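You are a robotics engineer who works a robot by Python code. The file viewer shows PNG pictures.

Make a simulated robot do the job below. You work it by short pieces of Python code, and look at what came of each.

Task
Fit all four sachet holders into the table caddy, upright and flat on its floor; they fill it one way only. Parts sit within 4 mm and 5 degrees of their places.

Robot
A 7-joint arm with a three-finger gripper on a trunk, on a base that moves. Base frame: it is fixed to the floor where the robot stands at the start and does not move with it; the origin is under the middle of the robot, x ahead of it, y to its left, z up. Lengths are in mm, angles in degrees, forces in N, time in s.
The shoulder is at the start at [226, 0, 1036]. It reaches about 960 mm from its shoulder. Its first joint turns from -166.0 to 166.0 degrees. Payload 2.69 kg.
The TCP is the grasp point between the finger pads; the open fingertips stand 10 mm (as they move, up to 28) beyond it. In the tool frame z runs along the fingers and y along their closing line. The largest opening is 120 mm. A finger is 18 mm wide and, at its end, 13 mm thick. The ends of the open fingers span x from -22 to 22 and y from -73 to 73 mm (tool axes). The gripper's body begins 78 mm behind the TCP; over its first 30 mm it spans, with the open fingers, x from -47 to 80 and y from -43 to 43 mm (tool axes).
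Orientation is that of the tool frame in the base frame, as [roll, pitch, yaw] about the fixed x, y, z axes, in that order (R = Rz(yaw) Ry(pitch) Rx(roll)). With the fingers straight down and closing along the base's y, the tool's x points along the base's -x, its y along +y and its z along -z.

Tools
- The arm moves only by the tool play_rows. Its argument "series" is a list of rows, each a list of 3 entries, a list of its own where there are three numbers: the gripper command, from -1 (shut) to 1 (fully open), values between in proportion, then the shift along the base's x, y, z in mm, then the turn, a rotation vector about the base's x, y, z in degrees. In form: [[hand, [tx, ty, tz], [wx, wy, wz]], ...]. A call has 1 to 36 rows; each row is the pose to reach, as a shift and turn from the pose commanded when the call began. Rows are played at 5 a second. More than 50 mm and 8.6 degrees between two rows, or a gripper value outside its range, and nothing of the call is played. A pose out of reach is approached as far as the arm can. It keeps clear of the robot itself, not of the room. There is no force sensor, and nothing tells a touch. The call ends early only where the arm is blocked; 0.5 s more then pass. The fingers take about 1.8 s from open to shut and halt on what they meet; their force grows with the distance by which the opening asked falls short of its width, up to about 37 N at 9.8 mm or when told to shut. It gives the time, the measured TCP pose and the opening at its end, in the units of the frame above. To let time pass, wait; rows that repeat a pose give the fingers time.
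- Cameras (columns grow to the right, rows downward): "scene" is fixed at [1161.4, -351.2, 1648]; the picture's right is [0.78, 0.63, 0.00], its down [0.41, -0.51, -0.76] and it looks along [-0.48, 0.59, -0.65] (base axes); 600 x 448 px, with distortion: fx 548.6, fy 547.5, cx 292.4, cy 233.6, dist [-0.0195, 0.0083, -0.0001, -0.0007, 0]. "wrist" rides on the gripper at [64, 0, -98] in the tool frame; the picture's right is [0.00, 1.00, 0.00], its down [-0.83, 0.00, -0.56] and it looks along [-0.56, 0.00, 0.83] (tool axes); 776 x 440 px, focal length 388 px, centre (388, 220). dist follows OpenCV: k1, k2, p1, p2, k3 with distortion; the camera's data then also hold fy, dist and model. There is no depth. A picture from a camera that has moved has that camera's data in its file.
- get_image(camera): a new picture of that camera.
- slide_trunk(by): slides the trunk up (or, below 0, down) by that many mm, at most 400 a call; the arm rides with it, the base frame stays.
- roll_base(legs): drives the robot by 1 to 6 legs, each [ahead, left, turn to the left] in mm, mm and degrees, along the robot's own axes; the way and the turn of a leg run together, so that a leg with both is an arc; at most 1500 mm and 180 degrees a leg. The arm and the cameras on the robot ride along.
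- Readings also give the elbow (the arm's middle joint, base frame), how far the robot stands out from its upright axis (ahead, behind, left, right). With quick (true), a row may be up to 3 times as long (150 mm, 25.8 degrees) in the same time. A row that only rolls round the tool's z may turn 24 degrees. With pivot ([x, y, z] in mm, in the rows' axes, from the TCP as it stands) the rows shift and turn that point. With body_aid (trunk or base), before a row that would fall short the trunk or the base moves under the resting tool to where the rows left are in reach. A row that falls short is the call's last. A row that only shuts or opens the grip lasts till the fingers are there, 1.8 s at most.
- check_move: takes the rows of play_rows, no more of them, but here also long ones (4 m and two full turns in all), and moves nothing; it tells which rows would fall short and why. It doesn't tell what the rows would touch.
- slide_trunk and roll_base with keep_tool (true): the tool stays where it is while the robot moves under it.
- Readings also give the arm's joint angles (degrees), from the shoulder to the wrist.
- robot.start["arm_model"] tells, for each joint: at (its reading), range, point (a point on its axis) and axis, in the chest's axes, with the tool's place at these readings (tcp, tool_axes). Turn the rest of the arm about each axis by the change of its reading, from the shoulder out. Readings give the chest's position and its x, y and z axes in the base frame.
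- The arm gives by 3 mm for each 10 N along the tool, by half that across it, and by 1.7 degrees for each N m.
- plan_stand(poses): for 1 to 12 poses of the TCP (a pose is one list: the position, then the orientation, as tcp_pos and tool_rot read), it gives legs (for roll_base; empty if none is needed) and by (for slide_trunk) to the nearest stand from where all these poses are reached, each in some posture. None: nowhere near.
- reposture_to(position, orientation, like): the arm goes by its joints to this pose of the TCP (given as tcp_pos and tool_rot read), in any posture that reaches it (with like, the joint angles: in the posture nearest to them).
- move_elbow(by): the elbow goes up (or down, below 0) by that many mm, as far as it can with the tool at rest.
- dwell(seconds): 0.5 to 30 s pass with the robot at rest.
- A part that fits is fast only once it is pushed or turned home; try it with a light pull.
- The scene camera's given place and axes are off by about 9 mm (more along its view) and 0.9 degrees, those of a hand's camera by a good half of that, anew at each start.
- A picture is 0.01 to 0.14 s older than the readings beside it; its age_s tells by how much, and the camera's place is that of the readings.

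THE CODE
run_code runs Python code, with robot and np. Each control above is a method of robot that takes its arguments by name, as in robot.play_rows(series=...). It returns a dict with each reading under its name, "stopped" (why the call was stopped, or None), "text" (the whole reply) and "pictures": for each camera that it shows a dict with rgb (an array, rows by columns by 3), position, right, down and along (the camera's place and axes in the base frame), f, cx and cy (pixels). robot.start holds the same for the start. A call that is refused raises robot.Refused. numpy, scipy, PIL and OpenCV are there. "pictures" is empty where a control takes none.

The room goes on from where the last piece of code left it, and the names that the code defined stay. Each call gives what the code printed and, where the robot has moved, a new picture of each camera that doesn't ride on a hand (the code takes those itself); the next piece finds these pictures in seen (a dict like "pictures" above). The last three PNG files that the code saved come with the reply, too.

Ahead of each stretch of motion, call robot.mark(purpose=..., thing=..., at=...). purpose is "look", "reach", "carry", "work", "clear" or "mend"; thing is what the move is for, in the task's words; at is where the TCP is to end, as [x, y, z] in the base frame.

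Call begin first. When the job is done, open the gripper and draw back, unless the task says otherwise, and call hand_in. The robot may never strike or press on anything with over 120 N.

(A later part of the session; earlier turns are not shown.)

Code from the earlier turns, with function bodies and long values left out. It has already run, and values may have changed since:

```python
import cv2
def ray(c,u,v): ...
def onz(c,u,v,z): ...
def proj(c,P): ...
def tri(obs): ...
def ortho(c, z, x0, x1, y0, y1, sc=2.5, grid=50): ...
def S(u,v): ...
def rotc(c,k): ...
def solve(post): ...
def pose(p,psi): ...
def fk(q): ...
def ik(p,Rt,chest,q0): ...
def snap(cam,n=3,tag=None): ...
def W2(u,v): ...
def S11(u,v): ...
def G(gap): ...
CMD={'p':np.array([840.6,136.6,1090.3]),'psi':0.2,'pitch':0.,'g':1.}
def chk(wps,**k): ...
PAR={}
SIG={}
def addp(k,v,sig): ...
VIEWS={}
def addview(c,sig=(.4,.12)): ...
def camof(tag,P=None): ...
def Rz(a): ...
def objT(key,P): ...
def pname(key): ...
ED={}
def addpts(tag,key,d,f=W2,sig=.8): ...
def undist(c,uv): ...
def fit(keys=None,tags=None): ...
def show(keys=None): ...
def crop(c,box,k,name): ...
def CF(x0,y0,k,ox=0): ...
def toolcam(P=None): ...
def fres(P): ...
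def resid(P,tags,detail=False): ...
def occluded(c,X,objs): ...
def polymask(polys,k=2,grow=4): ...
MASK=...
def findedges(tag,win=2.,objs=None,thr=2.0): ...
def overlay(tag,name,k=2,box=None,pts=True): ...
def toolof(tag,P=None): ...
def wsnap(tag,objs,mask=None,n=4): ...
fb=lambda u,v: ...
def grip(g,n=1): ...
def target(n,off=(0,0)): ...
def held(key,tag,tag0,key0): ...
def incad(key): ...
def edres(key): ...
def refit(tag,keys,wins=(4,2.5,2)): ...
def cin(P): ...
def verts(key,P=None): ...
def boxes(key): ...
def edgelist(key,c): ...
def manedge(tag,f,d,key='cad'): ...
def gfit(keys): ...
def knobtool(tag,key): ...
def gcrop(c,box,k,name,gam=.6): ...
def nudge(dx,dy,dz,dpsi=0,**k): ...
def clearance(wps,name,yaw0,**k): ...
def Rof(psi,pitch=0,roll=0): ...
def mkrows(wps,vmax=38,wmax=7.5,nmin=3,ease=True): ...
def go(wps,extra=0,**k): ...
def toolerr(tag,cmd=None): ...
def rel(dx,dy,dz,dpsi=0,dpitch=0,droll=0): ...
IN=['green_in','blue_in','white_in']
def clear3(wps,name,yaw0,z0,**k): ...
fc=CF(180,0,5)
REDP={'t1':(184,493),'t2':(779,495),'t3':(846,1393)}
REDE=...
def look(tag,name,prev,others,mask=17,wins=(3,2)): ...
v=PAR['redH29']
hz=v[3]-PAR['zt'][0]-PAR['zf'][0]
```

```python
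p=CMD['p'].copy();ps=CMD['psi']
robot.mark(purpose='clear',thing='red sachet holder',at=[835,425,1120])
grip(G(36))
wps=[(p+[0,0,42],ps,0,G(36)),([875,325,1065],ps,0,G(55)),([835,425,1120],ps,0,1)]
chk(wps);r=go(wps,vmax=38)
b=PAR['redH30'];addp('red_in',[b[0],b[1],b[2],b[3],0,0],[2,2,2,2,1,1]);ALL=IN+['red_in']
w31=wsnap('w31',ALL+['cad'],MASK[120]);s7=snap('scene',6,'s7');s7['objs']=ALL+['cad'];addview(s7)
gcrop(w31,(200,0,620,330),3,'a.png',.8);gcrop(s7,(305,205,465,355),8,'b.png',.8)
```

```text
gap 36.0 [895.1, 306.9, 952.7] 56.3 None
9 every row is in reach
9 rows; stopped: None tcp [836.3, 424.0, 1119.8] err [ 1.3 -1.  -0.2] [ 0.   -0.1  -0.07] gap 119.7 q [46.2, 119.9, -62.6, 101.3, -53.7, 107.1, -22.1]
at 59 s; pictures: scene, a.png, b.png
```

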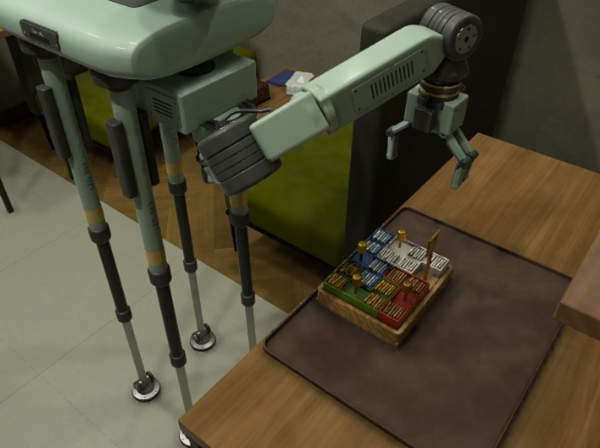

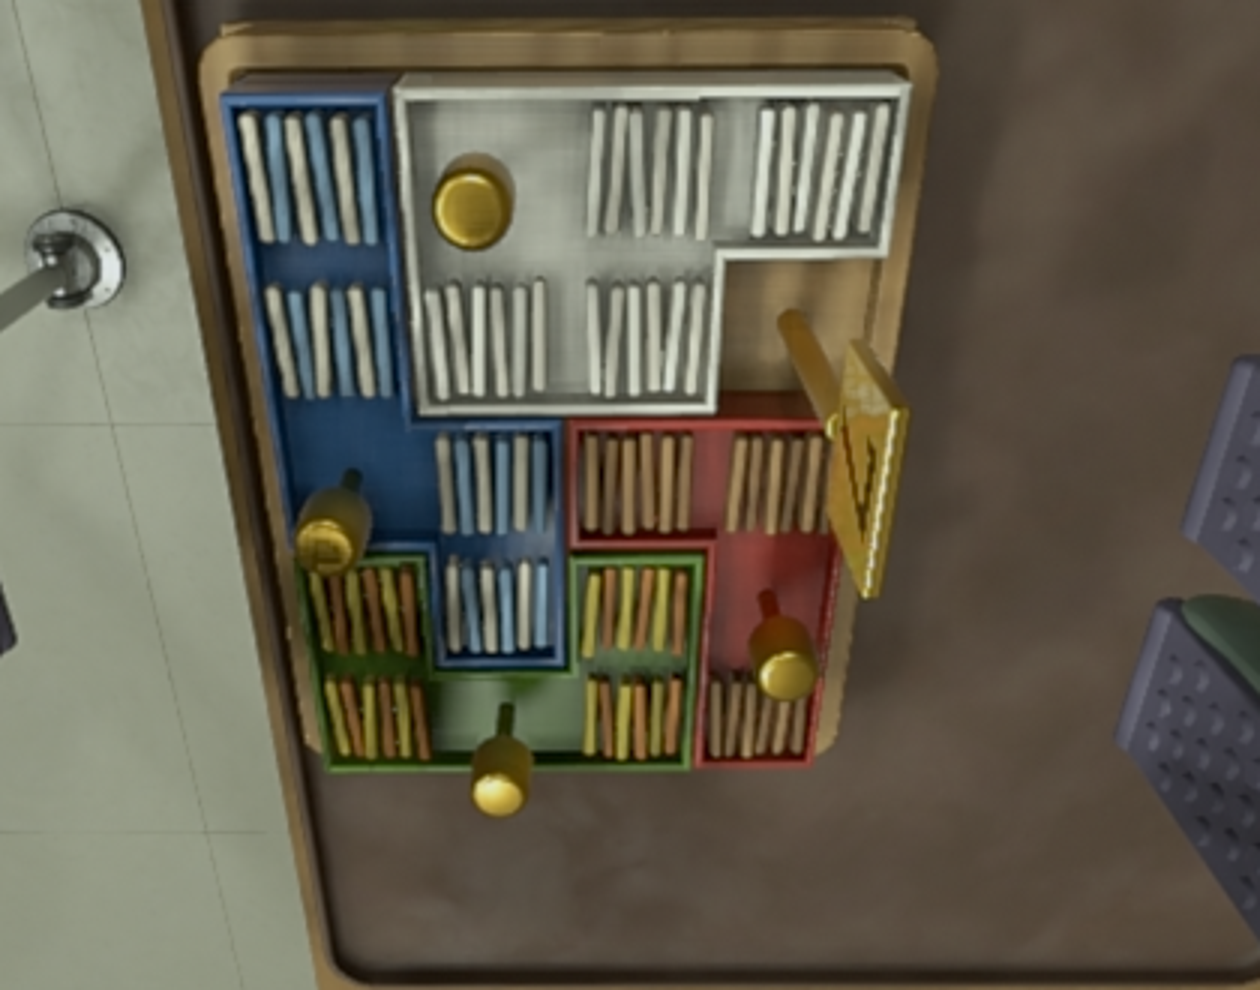

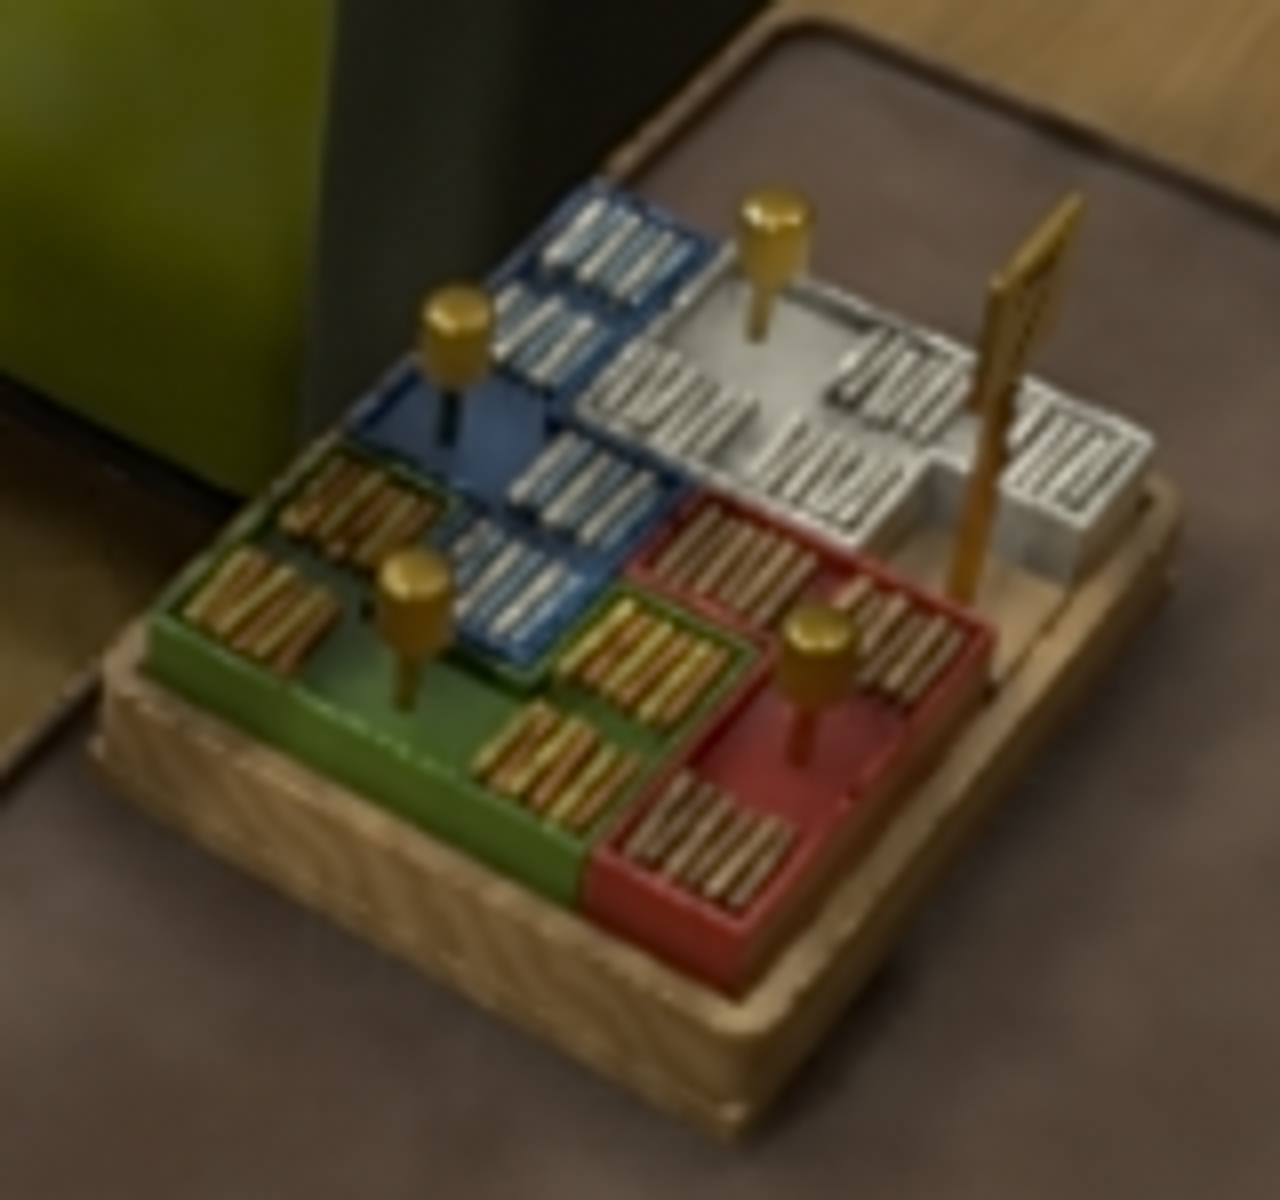

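```python
ff=CF(200,0,3)
FIN=[]
for n in('green','blue','white','red'):
    addp(n+'F',PAR[n+'_in'],[3,3,3,3,1.5,1.5]);FIN.append(n+'F')
w31['objs']=s7['objs']=FIN+['cad']
addpts('w31','whiteF',{'t4':(394,86),'t3':(911,84),'t2':(887,257),'t1':(724,260),'t0':(717,415),'t5':(417,417),'k':(471,210)},ff,.7)
addpts('w31','blueF',{'t7':(221,93),'t6':(388,92),'t4':(563,421),'t3':(564,667),'t2':(437,667),'k':(325,550)},ff,.7)
addpts('w31','greenF',{'t1':(325,772),'t2':(692,771),'t3':(706,554),'t4':(571,555),'k':(500,796)},ff,.7)
addpts('w31','redF',{'t0':(568,420),'t1':(569,548),'t3':(697,767),'t4':(812,767),'k':(787,680)},ff,.7)
fs=CF(305,205,8)
for n,uv in{'green':(413,572),'blue':(457,308),'white':(775,212),'red':(818,628)}.items(): addpts('s7',n+'F',{'k':uv},fs,.7)
fit(['vw31'],['w31'])
for it in range(2):
    findedges('w31',1.5);findedges('s7',1.2);fit(['vw31']+FIN,['w31','s7'])
for k in FIN: incad(k)
```

```text
greenF knob base off [-0.72 -0.36] above floor 2.7 rot [-0.09  0.37 -0.15]
 nominal [[-79.0, -21.0], [-79.0, -99.0], [39.0, -99.0], [39.0, -21.0], [1.0, -21.0], [1.0, -61.0], [-41.0, -61.0], [-41.0, -21.0]]
 bottom off [[-0.6, -0.2, 3.0], [-0.8, -0.2, 3.1], [-0.8, -0.5, 2.3], [-0.6, -0.5, 2.2], [-0.6, -0.4, 2.5], [-0.7, -0.4, 2.5], [-0.7, -0.3, 2.8], [-0.6, -0.3, 2.7]]
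 top off [[-0.3, -0.1], [-0.5, -0.1], [-0.5, -0.4], [-0.3, -0.4], [-0.3, -0.3], [-0.4, -0.3], [-0.4, -0.2], [-0.3, -0.2]]
blueF knob base off [-1.03 -0.03] above floor 1.78 rot [ 0.02 -0.02  0.  ]
 nominal [[-79.0, -19.0], [-39.0, -19.0], [-39.0, -59.0], [-1.0, -59.0], [-1.0, 19.0], [-41.0, 19.0], [-41.0, 99.0], [-79.0, 99.0]]
 bottom off [[-1.0, -0.0, 1.8], [-1.0, -0.0, 1.8], [-1.0, -0.0, 1.8], [-1.0, -0.0, 1.8], [-1.0, -0.0, 1.8], [-1.0, -0.0, 1.8], [-1.0, -0.0, 1.8], [-1.0, -0.0, 1.8]]
 top off [[-1.0, -0.0], [-1.0, -0.0], [-1.0, -0.0], [-1.0, -0.0], [-1.0, -0.0], [-1.0, -0.0], [-1.0, -0.0], [-1.0, -0.0]]
whiteF knob base off [-0.73  0.58] above floor 2.0 rot [-0.44  0.07  0.17]
 nominal [[39.0, 21.0], [39.0, 61.0], [79.0, 61.0], [79.0, 99.0], [-39.0, 99.0], [-39.0, 21.0]]
 bottom off [[-0.6, 0.8, 2.4], [-0.7, 0.8, 2.1], [-0.7, 0.9, 2.0], [-0.8, 0.9, 1.7], [-0.8, 0.5, 1.9], [-0.6, 0.5, 2.5]]
 top off [[-0.5, 1.1], [-0.6, 1.1], [-0.6, 1.2], [-0.7, 1.2], [-0.7, 0.8], [-0.5, 0.9]]
redF knob base off [-0.69 -0.26] above floor 1.48 rot [-0.33 -0.3   0.04]
 nominal [[1.0, 19.0], [1.0, -19.0], [41.0, -19.0], [41.0, -99.0], [79.0, -99.0], [79.0, 19.0]]
 bottom off [[-0.7, -0.3, 0.8], [-0.7, -0.3, 1.0], [-0.7, -0.3, 1.3], [-0.7, -0.3, 1.7], [-0.7, -0.2, 1.9], [-0.7, -0.2, 1.2]]
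 top off [[-1.0, -0.1], [-0.9, -0.1], [-0.9, -0.0], [-0.9, -0.0], [-0.9, -0.0], [-1.0, -0.0]]
at 59 s; pictures: none, as the robot has not moved
```

Request:
hand_in()

```text
Handed in.
```

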